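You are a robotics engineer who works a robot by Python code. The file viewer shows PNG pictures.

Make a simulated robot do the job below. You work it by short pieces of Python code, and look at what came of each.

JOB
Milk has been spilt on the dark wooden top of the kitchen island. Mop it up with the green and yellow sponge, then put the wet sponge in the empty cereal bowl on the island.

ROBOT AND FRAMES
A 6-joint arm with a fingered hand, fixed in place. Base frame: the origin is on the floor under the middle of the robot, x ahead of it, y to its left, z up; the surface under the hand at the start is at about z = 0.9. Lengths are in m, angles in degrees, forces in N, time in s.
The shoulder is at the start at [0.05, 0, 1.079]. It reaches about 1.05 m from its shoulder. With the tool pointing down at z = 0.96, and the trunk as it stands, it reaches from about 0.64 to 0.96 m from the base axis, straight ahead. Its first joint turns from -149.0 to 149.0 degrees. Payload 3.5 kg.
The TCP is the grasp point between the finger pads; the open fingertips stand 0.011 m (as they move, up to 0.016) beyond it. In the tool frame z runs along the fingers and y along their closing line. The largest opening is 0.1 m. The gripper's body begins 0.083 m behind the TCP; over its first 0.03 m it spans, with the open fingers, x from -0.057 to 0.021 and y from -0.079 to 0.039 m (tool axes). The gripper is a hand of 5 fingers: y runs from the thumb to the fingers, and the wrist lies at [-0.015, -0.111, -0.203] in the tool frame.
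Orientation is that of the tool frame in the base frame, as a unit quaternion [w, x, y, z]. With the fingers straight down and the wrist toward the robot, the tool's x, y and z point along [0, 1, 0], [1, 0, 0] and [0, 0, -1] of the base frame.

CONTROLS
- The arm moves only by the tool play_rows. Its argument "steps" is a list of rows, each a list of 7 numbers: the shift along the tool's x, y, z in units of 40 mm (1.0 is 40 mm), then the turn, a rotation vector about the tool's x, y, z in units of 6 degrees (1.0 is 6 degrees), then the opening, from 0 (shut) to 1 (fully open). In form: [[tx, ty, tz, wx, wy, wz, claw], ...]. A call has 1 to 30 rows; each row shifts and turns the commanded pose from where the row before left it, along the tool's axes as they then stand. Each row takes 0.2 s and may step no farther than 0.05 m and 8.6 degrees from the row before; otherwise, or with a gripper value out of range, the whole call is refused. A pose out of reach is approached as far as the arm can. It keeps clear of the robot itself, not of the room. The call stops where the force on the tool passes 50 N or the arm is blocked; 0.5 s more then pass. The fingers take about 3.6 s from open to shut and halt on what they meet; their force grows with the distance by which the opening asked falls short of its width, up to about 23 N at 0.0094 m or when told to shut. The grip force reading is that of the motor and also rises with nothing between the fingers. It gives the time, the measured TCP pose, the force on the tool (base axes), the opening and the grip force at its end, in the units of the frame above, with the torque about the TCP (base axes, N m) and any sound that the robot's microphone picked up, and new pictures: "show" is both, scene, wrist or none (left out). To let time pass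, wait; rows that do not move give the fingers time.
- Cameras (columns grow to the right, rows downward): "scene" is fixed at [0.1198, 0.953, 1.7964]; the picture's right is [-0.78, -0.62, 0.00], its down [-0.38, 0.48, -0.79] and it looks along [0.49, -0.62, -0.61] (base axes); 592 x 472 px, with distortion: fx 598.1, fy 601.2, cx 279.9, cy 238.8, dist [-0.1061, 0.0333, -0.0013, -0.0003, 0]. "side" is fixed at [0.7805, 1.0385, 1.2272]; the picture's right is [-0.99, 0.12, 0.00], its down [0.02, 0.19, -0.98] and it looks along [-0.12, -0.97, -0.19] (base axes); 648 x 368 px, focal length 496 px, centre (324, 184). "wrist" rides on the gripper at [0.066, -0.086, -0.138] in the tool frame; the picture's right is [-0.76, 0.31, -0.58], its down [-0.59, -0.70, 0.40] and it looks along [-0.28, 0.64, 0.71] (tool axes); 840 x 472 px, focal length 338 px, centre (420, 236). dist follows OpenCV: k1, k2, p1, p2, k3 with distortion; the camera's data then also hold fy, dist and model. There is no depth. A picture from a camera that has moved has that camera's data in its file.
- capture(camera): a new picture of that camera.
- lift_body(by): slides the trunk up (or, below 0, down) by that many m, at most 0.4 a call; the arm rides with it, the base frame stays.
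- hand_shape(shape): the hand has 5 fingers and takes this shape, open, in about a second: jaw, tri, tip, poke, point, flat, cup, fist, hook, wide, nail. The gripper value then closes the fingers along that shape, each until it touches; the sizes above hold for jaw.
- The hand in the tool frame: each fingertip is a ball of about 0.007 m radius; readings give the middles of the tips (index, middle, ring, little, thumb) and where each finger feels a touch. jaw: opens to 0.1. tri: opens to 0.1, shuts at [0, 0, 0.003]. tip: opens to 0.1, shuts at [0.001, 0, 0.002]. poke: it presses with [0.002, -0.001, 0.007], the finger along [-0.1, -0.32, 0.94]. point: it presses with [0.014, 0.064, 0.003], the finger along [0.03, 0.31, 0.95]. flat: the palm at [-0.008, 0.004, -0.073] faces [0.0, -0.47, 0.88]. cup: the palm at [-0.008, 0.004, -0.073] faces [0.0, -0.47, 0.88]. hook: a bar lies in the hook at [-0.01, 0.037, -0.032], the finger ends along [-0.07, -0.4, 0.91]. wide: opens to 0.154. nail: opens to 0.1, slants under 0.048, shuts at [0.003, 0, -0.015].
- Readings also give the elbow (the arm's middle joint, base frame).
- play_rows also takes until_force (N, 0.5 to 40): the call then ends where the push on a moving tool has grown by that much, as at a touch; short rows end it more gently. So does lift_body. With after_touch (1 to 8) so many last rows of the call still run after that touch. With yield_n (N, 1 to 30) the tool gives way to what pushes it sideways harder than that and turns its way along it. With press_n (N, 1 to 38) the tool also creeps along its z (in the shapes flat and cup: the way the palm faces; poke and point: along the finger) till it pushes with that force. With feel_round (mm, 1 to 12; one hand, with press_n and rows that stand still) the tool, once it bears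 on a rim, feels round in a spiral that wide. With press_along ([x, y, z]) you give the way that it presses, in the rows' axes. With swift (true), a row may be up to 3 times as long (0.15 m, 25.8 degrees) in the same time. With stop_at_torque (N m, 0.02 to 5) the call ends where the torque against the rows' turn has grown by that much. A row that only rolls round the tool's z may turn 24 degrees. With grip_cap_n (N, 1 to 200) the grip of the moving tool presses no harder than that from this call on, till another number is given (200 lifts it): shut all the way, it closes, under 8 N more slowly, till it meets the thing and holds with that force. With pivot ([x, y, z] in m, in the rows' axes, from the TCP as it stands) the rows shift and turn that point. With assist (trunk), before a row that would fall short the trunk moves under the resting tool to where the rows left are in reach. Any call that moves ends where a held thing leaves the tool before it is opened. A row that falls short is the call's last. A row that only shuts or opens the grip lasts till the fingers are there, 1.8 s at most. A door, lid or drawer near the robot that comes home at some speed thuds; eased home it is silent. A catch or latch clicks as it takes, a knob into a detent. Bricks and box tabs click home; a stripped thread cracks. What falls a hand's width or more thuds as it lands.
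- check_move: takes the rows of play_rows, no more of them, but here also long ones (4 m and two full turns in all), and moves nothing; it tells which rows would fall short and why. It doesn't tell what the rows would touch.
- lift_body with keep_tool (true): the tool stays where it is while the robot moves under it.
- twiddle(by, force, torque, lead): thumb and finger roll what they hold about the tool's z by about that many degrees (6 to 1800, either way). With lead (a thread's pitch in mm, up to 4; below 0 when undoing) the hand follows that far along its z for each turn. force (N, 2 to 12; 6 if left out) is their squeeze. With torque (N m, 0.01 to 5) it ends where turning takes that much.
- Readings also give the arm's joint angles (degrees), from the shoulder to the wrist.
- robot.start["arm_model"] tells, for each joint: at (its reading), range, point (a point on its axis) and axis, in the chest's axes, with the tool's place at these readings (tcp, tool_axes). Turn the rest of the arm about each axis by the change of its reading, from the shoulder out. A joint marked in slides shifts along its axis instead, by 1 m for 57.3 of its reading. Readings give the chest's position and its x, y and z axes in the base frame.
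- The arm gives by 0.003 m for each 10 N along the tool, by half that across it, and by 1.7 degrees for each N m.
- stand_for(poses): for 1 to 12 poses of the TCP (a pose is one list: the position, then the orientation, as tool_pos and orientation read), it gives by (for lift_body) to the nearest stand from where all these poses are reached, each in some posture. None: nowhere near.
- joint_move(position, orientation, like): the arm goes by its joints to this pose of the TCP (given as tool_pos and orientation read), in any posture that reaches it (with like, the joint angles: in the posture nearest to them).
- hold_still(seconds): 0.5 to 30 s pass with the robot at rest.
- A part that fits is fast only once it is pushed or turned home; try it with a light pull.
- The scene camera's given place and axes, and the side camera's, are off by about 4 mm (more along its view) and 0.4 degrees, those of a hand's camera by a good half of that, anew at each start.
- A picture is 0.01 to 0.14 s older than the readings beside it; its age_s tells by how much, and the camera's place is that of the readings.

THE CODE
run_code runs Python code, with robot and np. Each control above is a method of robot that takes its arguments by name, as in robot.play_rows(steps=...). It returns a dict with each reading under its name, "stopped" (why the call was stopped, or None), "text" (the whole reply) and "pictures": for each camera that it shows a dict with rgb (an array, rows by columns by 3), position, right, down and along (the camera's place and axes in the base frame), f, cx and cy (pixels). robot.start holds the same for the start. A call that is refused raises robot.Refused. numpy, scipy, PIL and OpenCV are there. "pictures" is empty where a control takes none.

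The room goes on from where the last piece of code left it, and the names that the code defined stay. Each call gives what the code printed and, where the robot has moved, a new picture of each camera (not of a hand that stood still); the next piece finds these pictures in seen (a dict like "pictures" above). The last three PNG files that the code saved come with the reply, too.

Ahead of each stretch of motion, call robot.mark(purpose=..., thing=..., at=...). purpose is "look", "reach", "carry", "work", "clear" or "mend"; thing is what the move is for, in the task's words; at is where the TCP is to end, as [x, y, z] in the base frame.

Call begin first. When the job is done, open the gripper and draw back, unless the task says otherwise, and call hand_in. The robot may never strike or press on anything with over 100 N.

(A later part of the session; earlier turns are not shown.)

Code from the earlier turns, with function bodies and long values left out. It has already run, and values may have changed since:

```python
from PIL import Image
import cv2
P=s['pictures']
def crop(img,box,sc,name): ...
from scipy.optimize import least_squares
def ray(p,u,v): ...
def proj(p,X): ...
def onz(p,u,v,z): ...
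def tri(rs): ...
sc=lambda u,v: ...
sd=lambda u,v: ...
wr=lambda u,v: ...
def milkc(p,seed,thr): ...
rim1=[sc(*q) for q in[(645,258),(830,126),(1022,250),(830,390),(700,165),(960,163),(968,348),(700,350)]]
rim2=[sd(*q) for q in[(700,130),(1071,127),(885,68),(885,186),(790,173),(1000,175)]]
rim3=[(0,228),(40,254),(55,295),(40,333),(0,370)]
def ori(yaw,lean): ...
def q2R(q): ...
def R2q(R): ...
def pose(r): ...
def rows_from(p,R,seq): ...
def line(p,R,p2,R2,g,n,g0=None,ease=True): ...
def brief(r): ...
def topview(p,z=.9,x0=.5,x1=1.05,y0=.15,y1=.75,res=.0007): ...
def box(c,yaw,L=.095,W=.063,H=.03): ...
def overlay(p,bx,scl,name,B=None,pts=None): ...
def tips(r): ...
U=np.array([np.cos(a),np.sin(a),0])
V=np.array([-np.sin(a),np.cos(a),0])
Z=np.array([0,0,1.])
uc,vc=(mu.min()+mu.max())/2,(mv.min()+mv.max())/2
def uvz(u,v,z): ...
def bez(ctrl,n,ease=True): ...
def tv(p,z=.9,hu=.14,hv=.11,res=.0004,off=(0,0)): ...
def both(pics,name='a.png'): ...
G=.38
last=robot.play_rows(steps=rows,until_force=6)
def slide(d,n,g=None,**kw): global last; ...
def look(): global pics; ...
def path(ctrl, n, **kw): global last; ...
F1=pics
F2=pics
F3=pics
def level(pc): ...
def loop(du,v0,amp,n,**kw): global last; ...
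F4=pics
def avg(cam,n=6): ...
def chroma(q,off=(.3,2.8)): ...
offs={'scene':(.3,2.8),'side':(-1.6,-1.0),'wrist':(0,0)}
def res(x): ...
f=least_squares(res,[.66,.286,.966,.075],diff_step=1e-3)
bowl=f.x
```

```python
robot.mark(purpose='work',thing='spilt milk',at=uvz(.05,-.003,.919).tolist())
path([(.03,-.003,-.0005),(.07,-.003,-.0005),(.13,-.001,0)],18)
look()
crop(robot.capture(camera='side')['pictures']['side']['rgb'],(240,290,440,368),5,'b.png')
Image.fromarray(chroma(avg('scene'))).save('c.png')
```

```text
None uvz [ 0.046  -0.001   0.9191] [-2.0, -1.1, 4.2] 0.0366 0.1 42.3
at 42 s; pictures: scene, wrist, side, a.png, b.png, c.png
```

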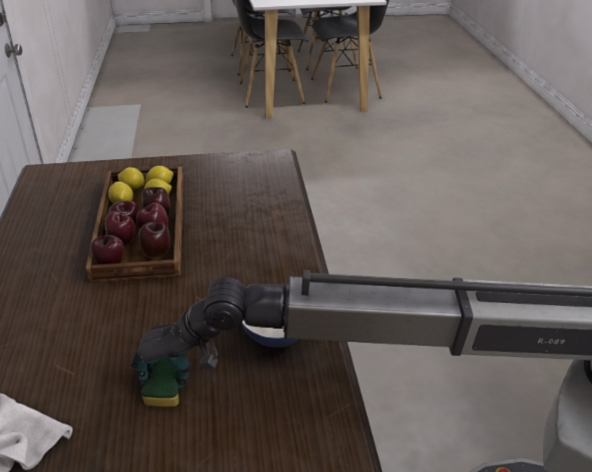

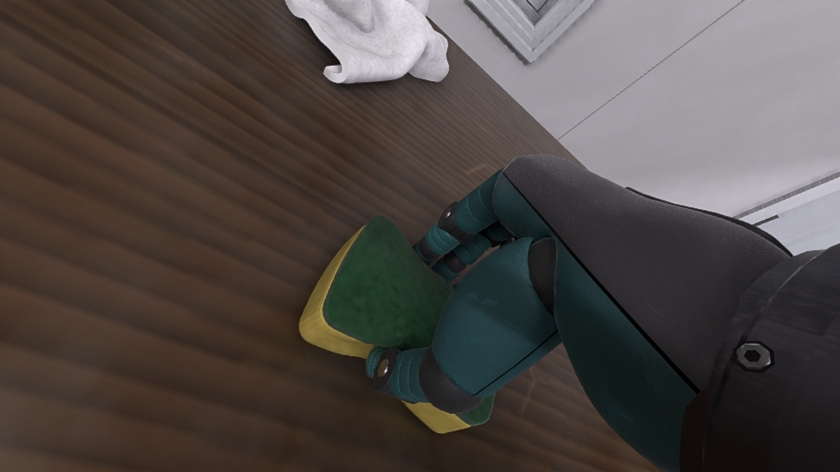

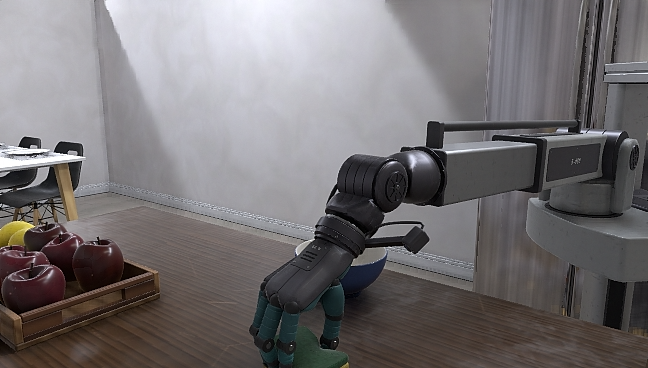

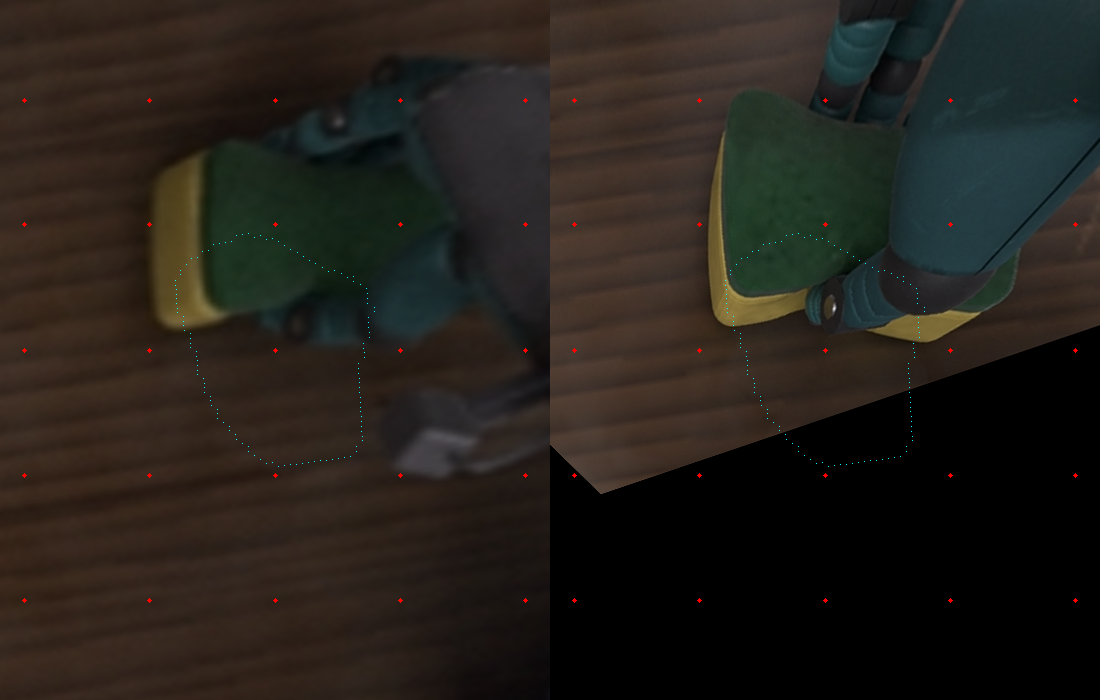

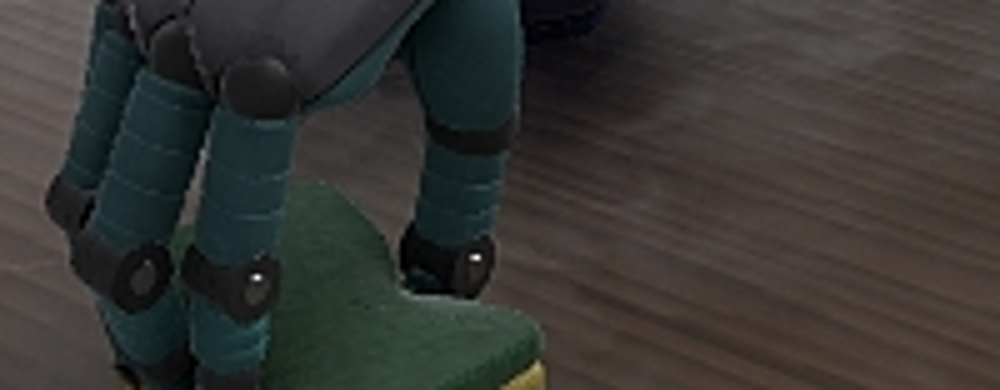

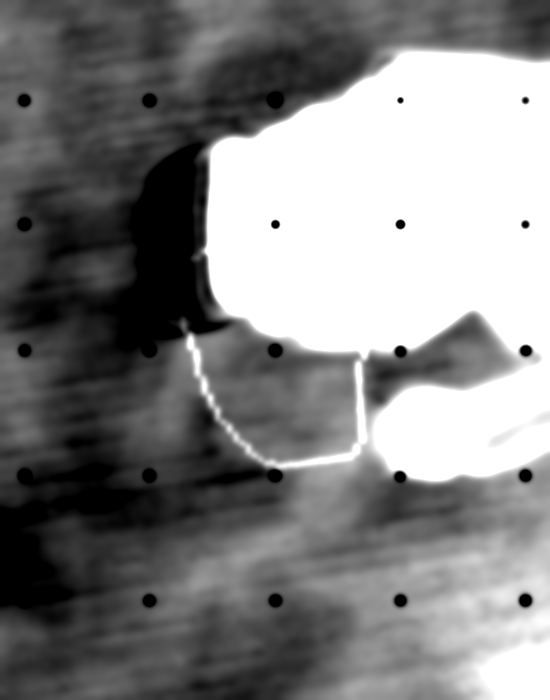

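```python
p,R=pose(last)
Rb=ori(32,6)
over=np.array([bowl[0],bowl[1],1.015])+Rb[:,0]*.005
pts=bez([p,p+Z*.13,over+Z*.05+(p-over)*[.15,.15,0],over],14)
for q in pts: print(q,np.linalg.norm(q[:2]-bowl[:2]).round(3))
rows=rows_from(p,R,[(q,l[1],G) for q,l in zip(pts,line(p,R,over,Rb,G,14))])
c=robot.check_move(steps=rows)['text']; print(c)
if c.startswith('every'):
    robot.mark(purpose='carry',thing='wet sponge',at=[float(over[0]),float(over[1]),.952])
    last=robot.play_rows(steps=rows); brief(last)
    q=avg('scene'); Image.fromarray(np.hstack([chroma(P['scene']),chroma(q)])).save('a.png')
    crop(avg('side')['rgb'].astype(np.uint8),(220,160,460,368),4,'b.png')
    t=np.linspace(0,2*np.pi,60); rimp=np.stack([bowl[0]+bowl[3]*np.cos(t),bowl[1]+bowl[3]*np.sin(t),bowl[2]+0*t],1)
    overlay(robot.capture(camera='wrist')['pictures']['wrist'],(150,150,570,472),3,'c.png',None,rimp)
```

```text
[0.7432 0.5269 0.9352] 0.255
[0.7416 0.5224 0.9544] 0.25
[0.7382 0.5129 0.9747] 0.24
[0.7327 0.4976 0.9941] 0.224
[0.7252 0.4766 1.0112] 0.202
[0.716  0.4509 1.0249] 0.175
[0.7057 0.4222 1.0346] 0.144
[0.6951 0.3926 1.0399] 0.113
[0.685  0.3644 1.0412] 0.083
[0.6761 0.3396 1.039 ] 0.056
[0.6689 0.3195 1.0342] 0.035
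[0.6636 0.3047 1.0279] 0.02
[0.6601 0.2951 1.0211] 0.01
[0.6582 0.2895 1.015 ] 0.005
every row is in reach
fingertips at the last pose, as now bent (base frame): [[0.68, 0.308, 1.011], [0.686, 0.293, 1.01], [0.694, 0.278, 1.014], [0.698, 0.264, 1.027], [0.631, 0.273, 1.006]]
{'stopped': None, 'time_s': 45.5, 'tool_pos': [0.6606, 0.29, 1.0139], 'orientation': [0.028, 0.485, 0.873, 0.046], 'contact_force': [0.2, 1.3, -0.7], 'ft_torque': [0.02, 0.01, 0.01], 'finger_gap': 0.0363, 'grip_force': 0.3, 'fingertips': [[0.0048, 0.0262, 0.004], [-0.0122, 0.0244, 0.0042], [-0.0283, 0.0235, 0.0014], [-0.0424, 0.0189, -0.0119], [0.0008, -0.0341, 0.0033]], 'joint angles': [-22.2, 102.9, 0.0, 4.7, 7.5, -60.5, -11.0], "joints allow a turn about the tool's z of": [120.0, -50.0], 'trunk travel left (down, up)': [-0.574, 0.136], 'chest position': [-0.0013, 0.0011, 1.0779]}
at 46 s; pictures: scene, wrist, side, a.png, b.png, c.png
```

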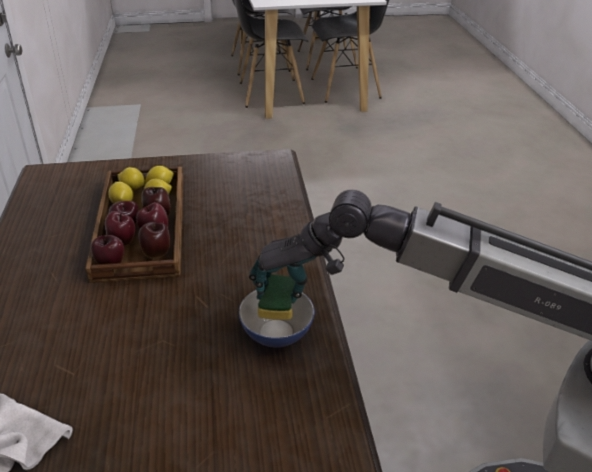

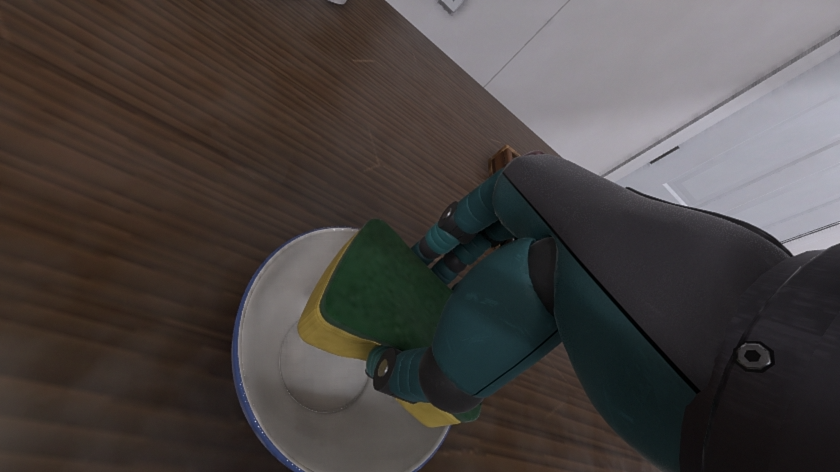

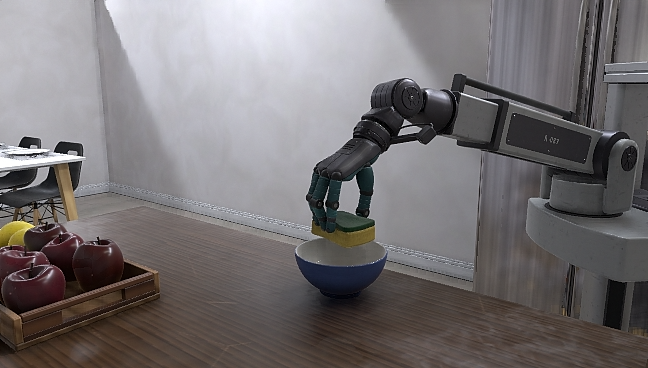

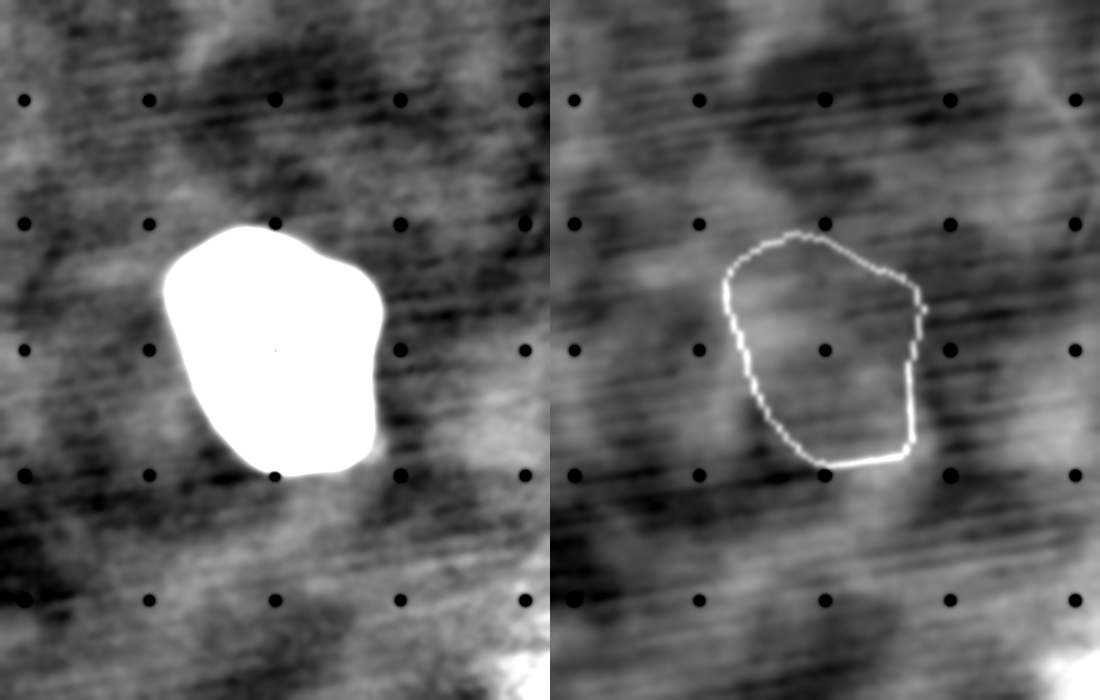

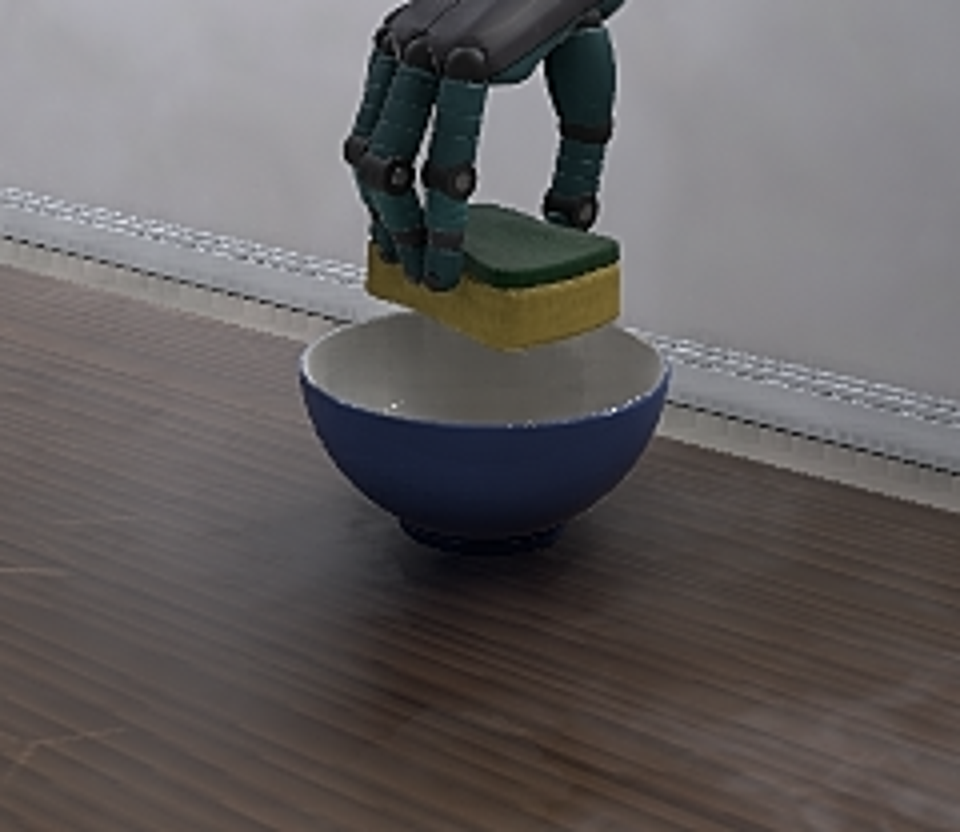

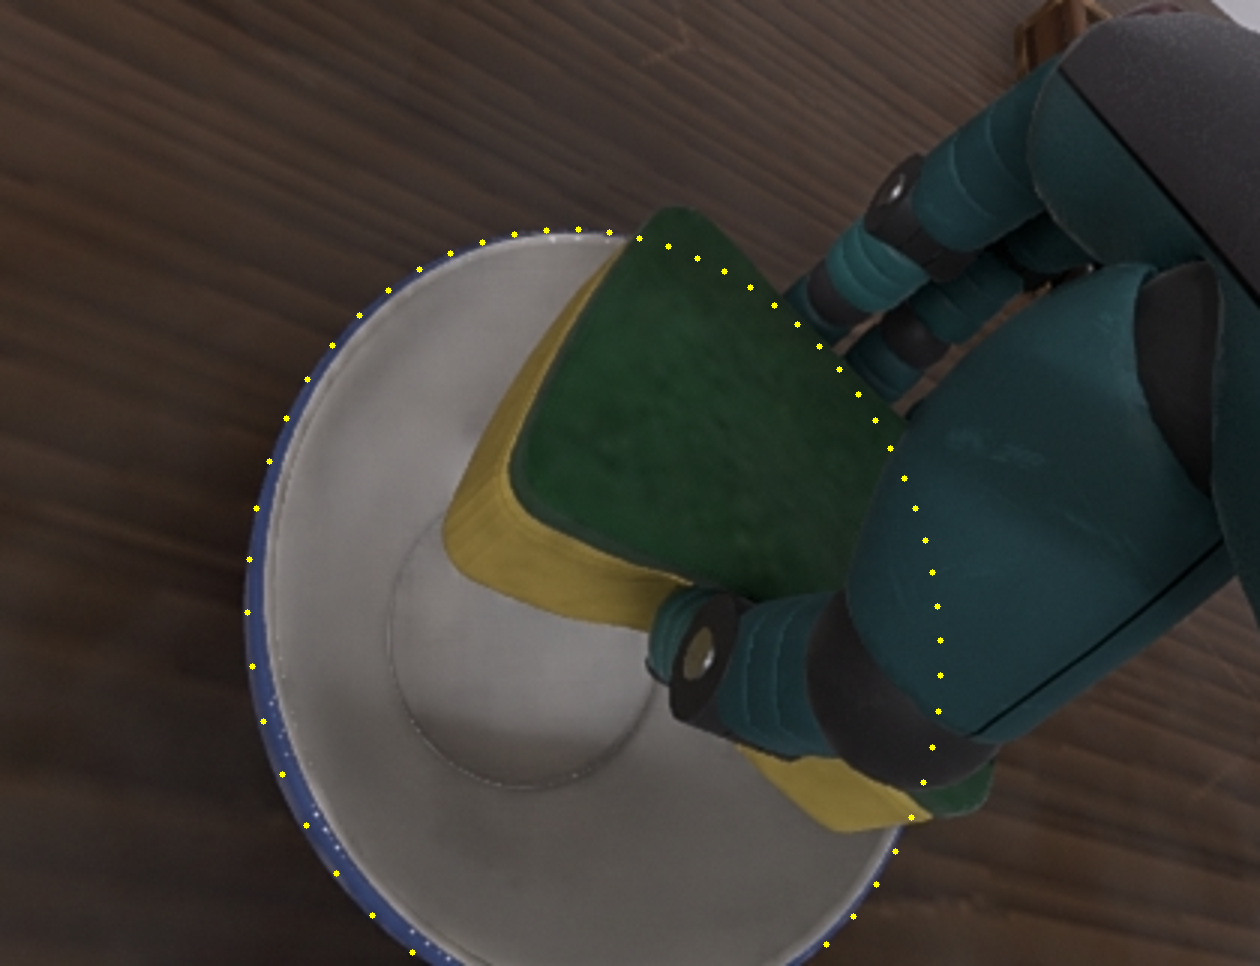

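```python
p,R=pose(last)
tgt=np.array([.660,.290,.949])
robot.mark(purpose='carry',thing='wet sponge',at=tgt.tolist())
last=robot.play_rows(steps=rows_from(p,R,line(p,R,tgt,R,G,9)),until_force=2.5); brief(last)
```

```text
{'stopped': None, 'time_s': 48.5, 'tool_pos': [0.6579, 0.2904, 0.9484], 'orientation': [0.028, 0.485, 0.873, 0.045], 'contact_force': [0.4, 0.3, 0.9], 'ft_torque': [-0.02, 0.01, -0.03], 'finger_gap': 0.0363, 'grip_force': 0.2, 'fingertips': [[0.0048, 0.0262, 0.004], [-0.0122, 0.0244, 0.0042], [-0.0283, 0.0235, 0.0014], [-0.0424, 0.0189, -0.0119], [0.0008, -0.0341, 0.0033]], 'joint angles': [-22.3, 96.3, 0.0, 4.0, 7.9, -54.0, -11.9], "joints allow a turn about the tool's z of": [130.0, -120.0], 'trunk travel left (down, up)': [-0.574, 0.136], 'chest position': [-0.0013, 0.0012, 1.0779]}
at 49 s; pictures: scene, wrist, side
```

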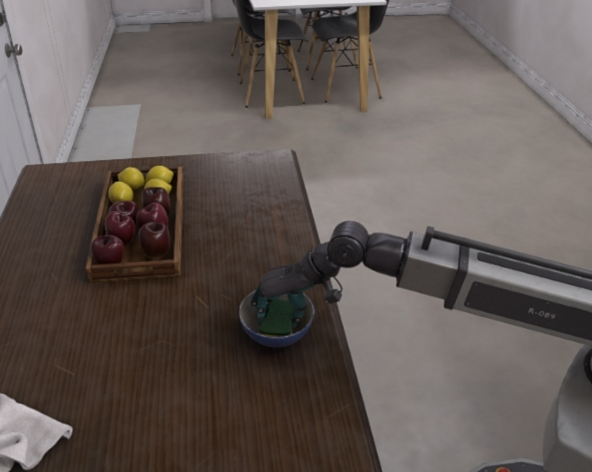

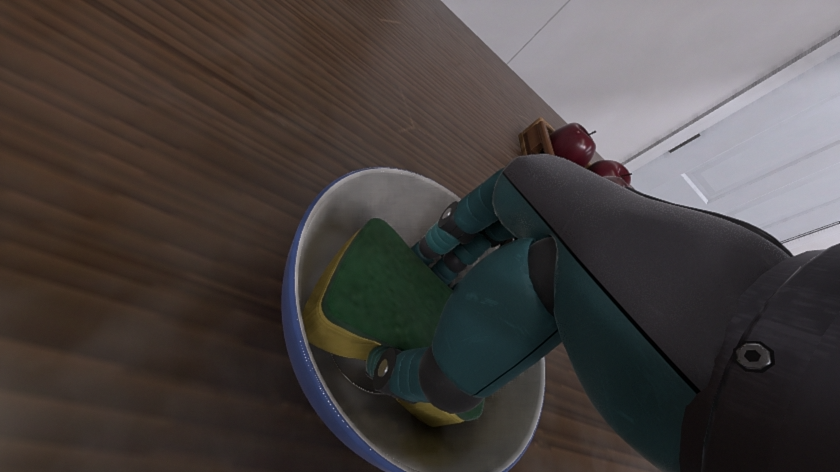

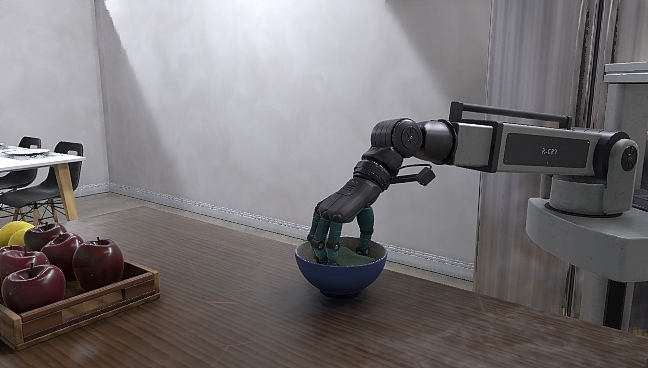

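```python
p,R=pose(last)
end=p+Z*.15-U*.02
robot.mark(purpose='clear',thing='wet sponge',at=end.tolist())
last=robot.play_rows(steps=[[0,0,0,0,0,0,.75]]); brief(last)
```

```text
{'stopped': None, 'time_s': 49.8, 'tool_pos': [0.6579, 0.2908, 0.9483], 'orientation': [0.028, 0.485, 0.873, 0.045], 'contact_force': [0.3, 0.3, 0.3], 'mean force': [0.0, 0.35, -0.09], 'ft_torque': [0.01, 0.01, 0.05], 'finger_gap': 0.0724, 'grip_force': 0.0, 'fingertips': [[0.0059, 0.0439, 0.0031], [-0.0119, 0.0447, 0.0035], [-0.0275, 0.0445, -0.0003], [-0.0427, 0.0433, -0.0166], [-0.0007, -0.0456, 0.0034]], 'joint angles': [-22.3, 96.3, 0.0, 4.0, 7.9, -53.9, -11.9], "joints allow a turn about the tool's z of": [130.0, -120.0], 'trunk travel left (down, up)': [-0.574, 0.136], 'chest position': [-0.0014, 0.0012, 1.0779]}
at 50 s; pictures: scene, wrist, side
```

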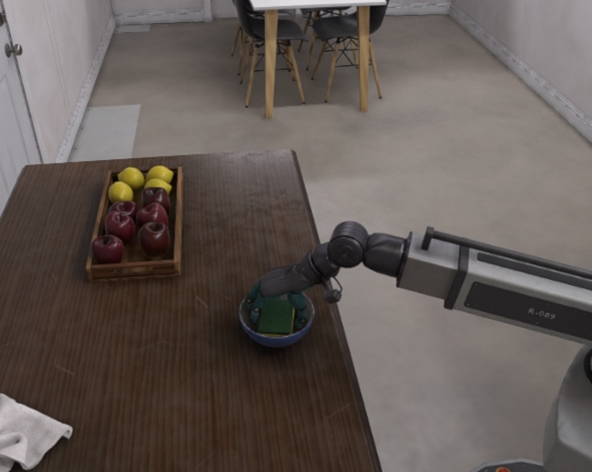

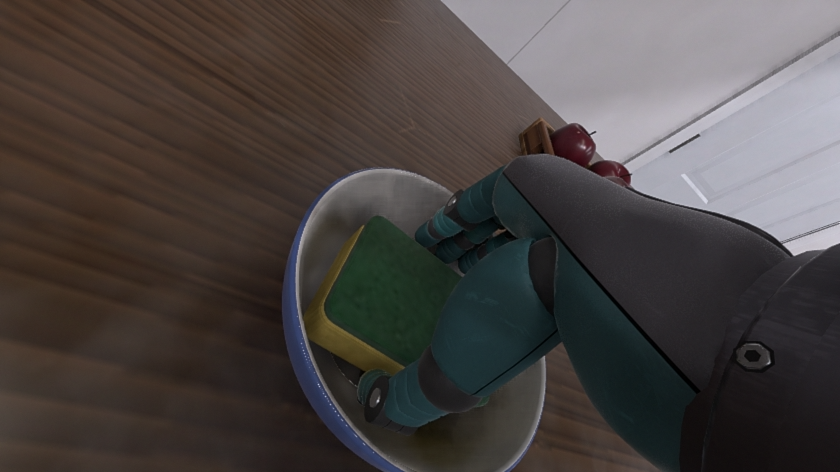

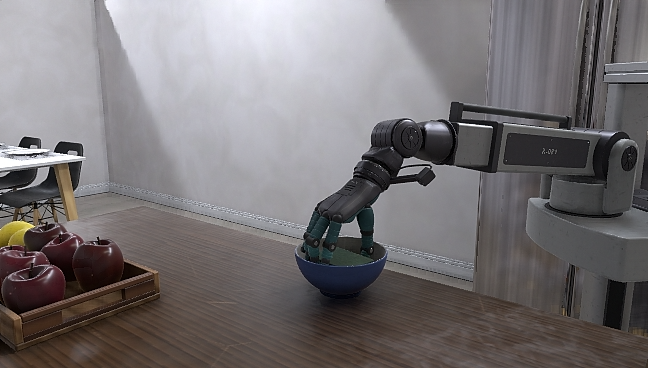

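```python
p,R=pose(last)
pts=bez([p,p+Z*.06,p+Z*.11,end],9)
rows=rows_from(p,R,[(q,R,float(np.clip(.75+(q[2]-.995)*3,.75,1))) for q in pts])
c=robot.check_move(steps=rows)['text']; print(c)
if c.startswith('every'):
    last=robot.play_rows(steps=rows); brief(last)
    q=avg('scene')['rgb'].astype(np.uint8)
    crop(np.hstack([P['scene']['rgb'][150:472,0:390],q[150:472,0:390]]),(0,0,780,322),2,'a.png')
```

```text
every row is in reach
fingertips at the last pose, as now bent (base frame): [[0.678, 0.306, 1.1], [0.688, 0.292, 1.099], [0.696, 0.278, 1.103], [0.702, 0.263, 1.119], [0.605, 0.253, 1.09]]
{'stopped': None, 'time_s': 52.7, 'tool_pos': [0.6443, 0.2791, 1.0973], 'orientation': [0.028, 0.485, 0.873, 0.045], 'contact_force': [-0.9, 0.7, -0.5], 'ft_torque': [-0.03, -0.01, 0.01], 'finger_gap': 0.0999, 'grip_force': 0.1, 'fingertips': [[0.0061, 0.0559, 0.0], [-0.0111, 0.0564, 0.0036], [-0.0265, 0.0586, 0.0002], [-0.043, 0.0546, -0.0212], [0.0004, -0.0578, 0.0025]], 'joint angles': [-21.7, 111.6, 0.0, 5.0, 7.3, -69.2, -10.3], "joints allow a turn about the tool's z of": [110.0, -50.0], 'trunk travel left (down, up)': [-0.574, 0.136], 'chest position': [-0.0014, 0.0011, 1.0779]}
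at 53 s; pictures: scene, wrist, side, a.png
```

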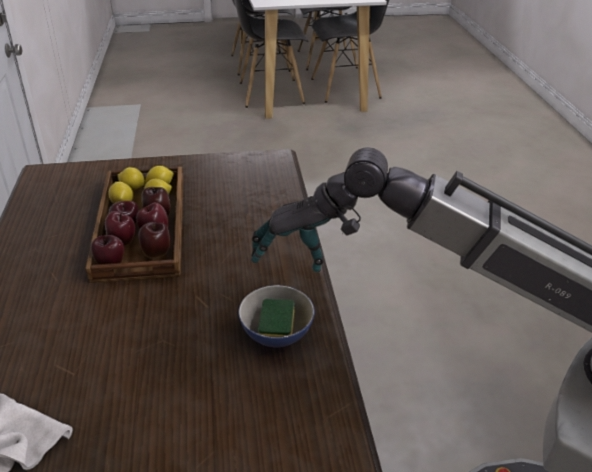

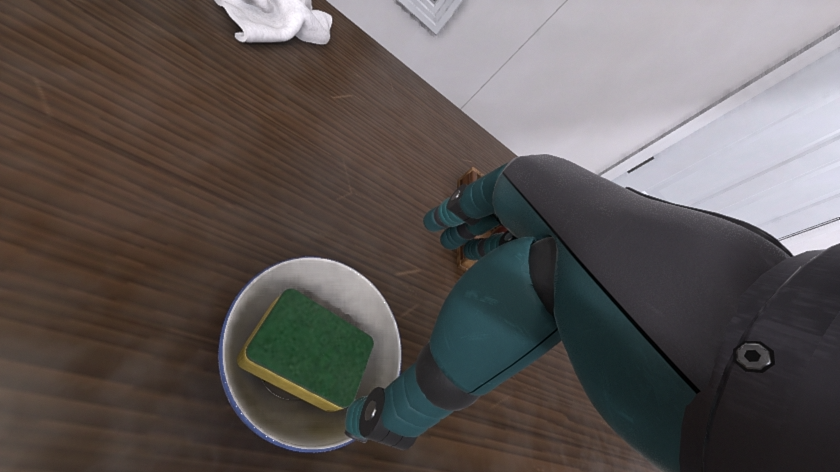

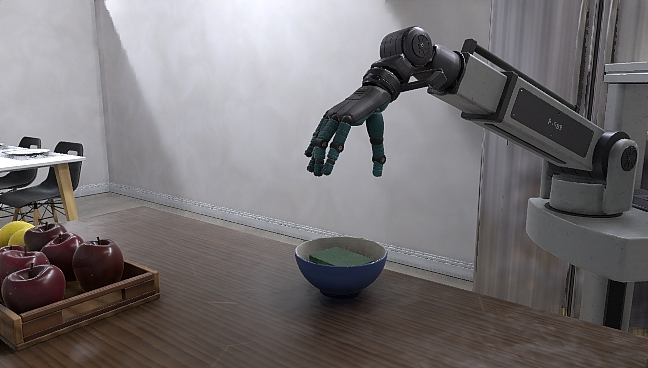

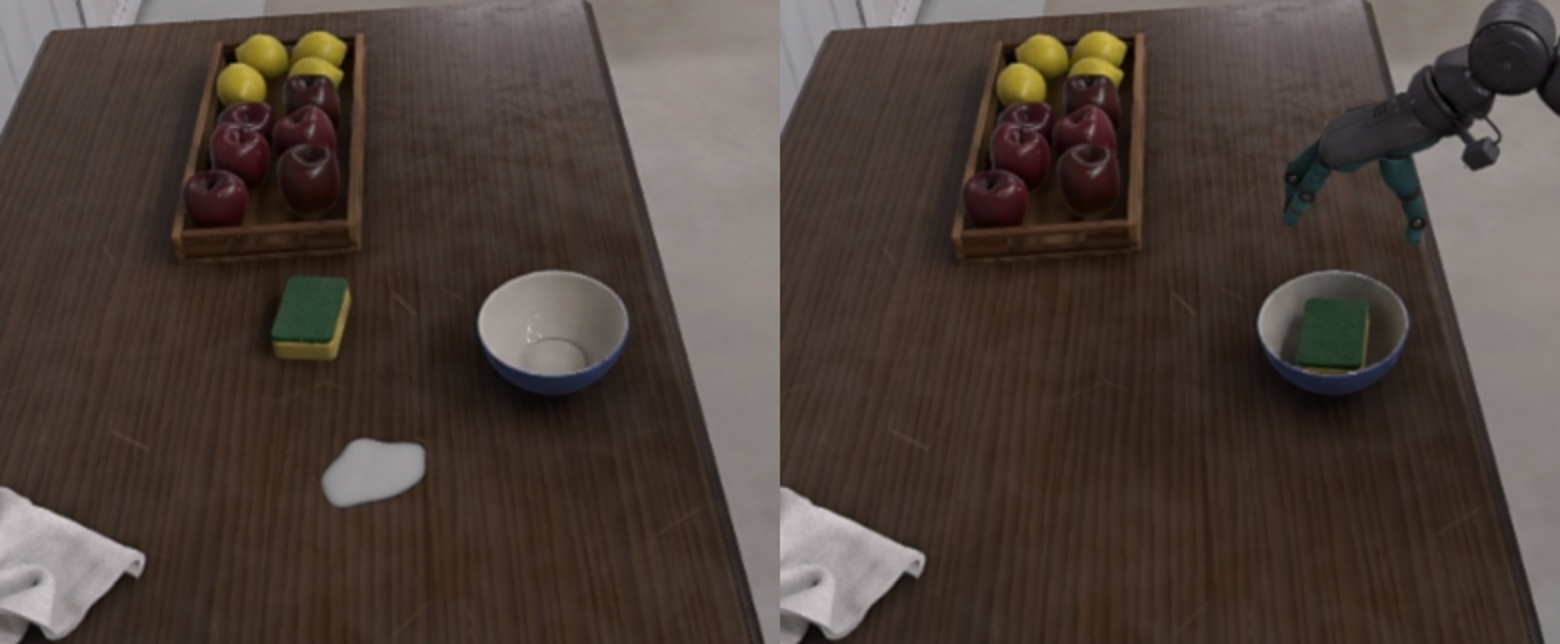

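Request:
hand_in()

```text
Handed in.
```

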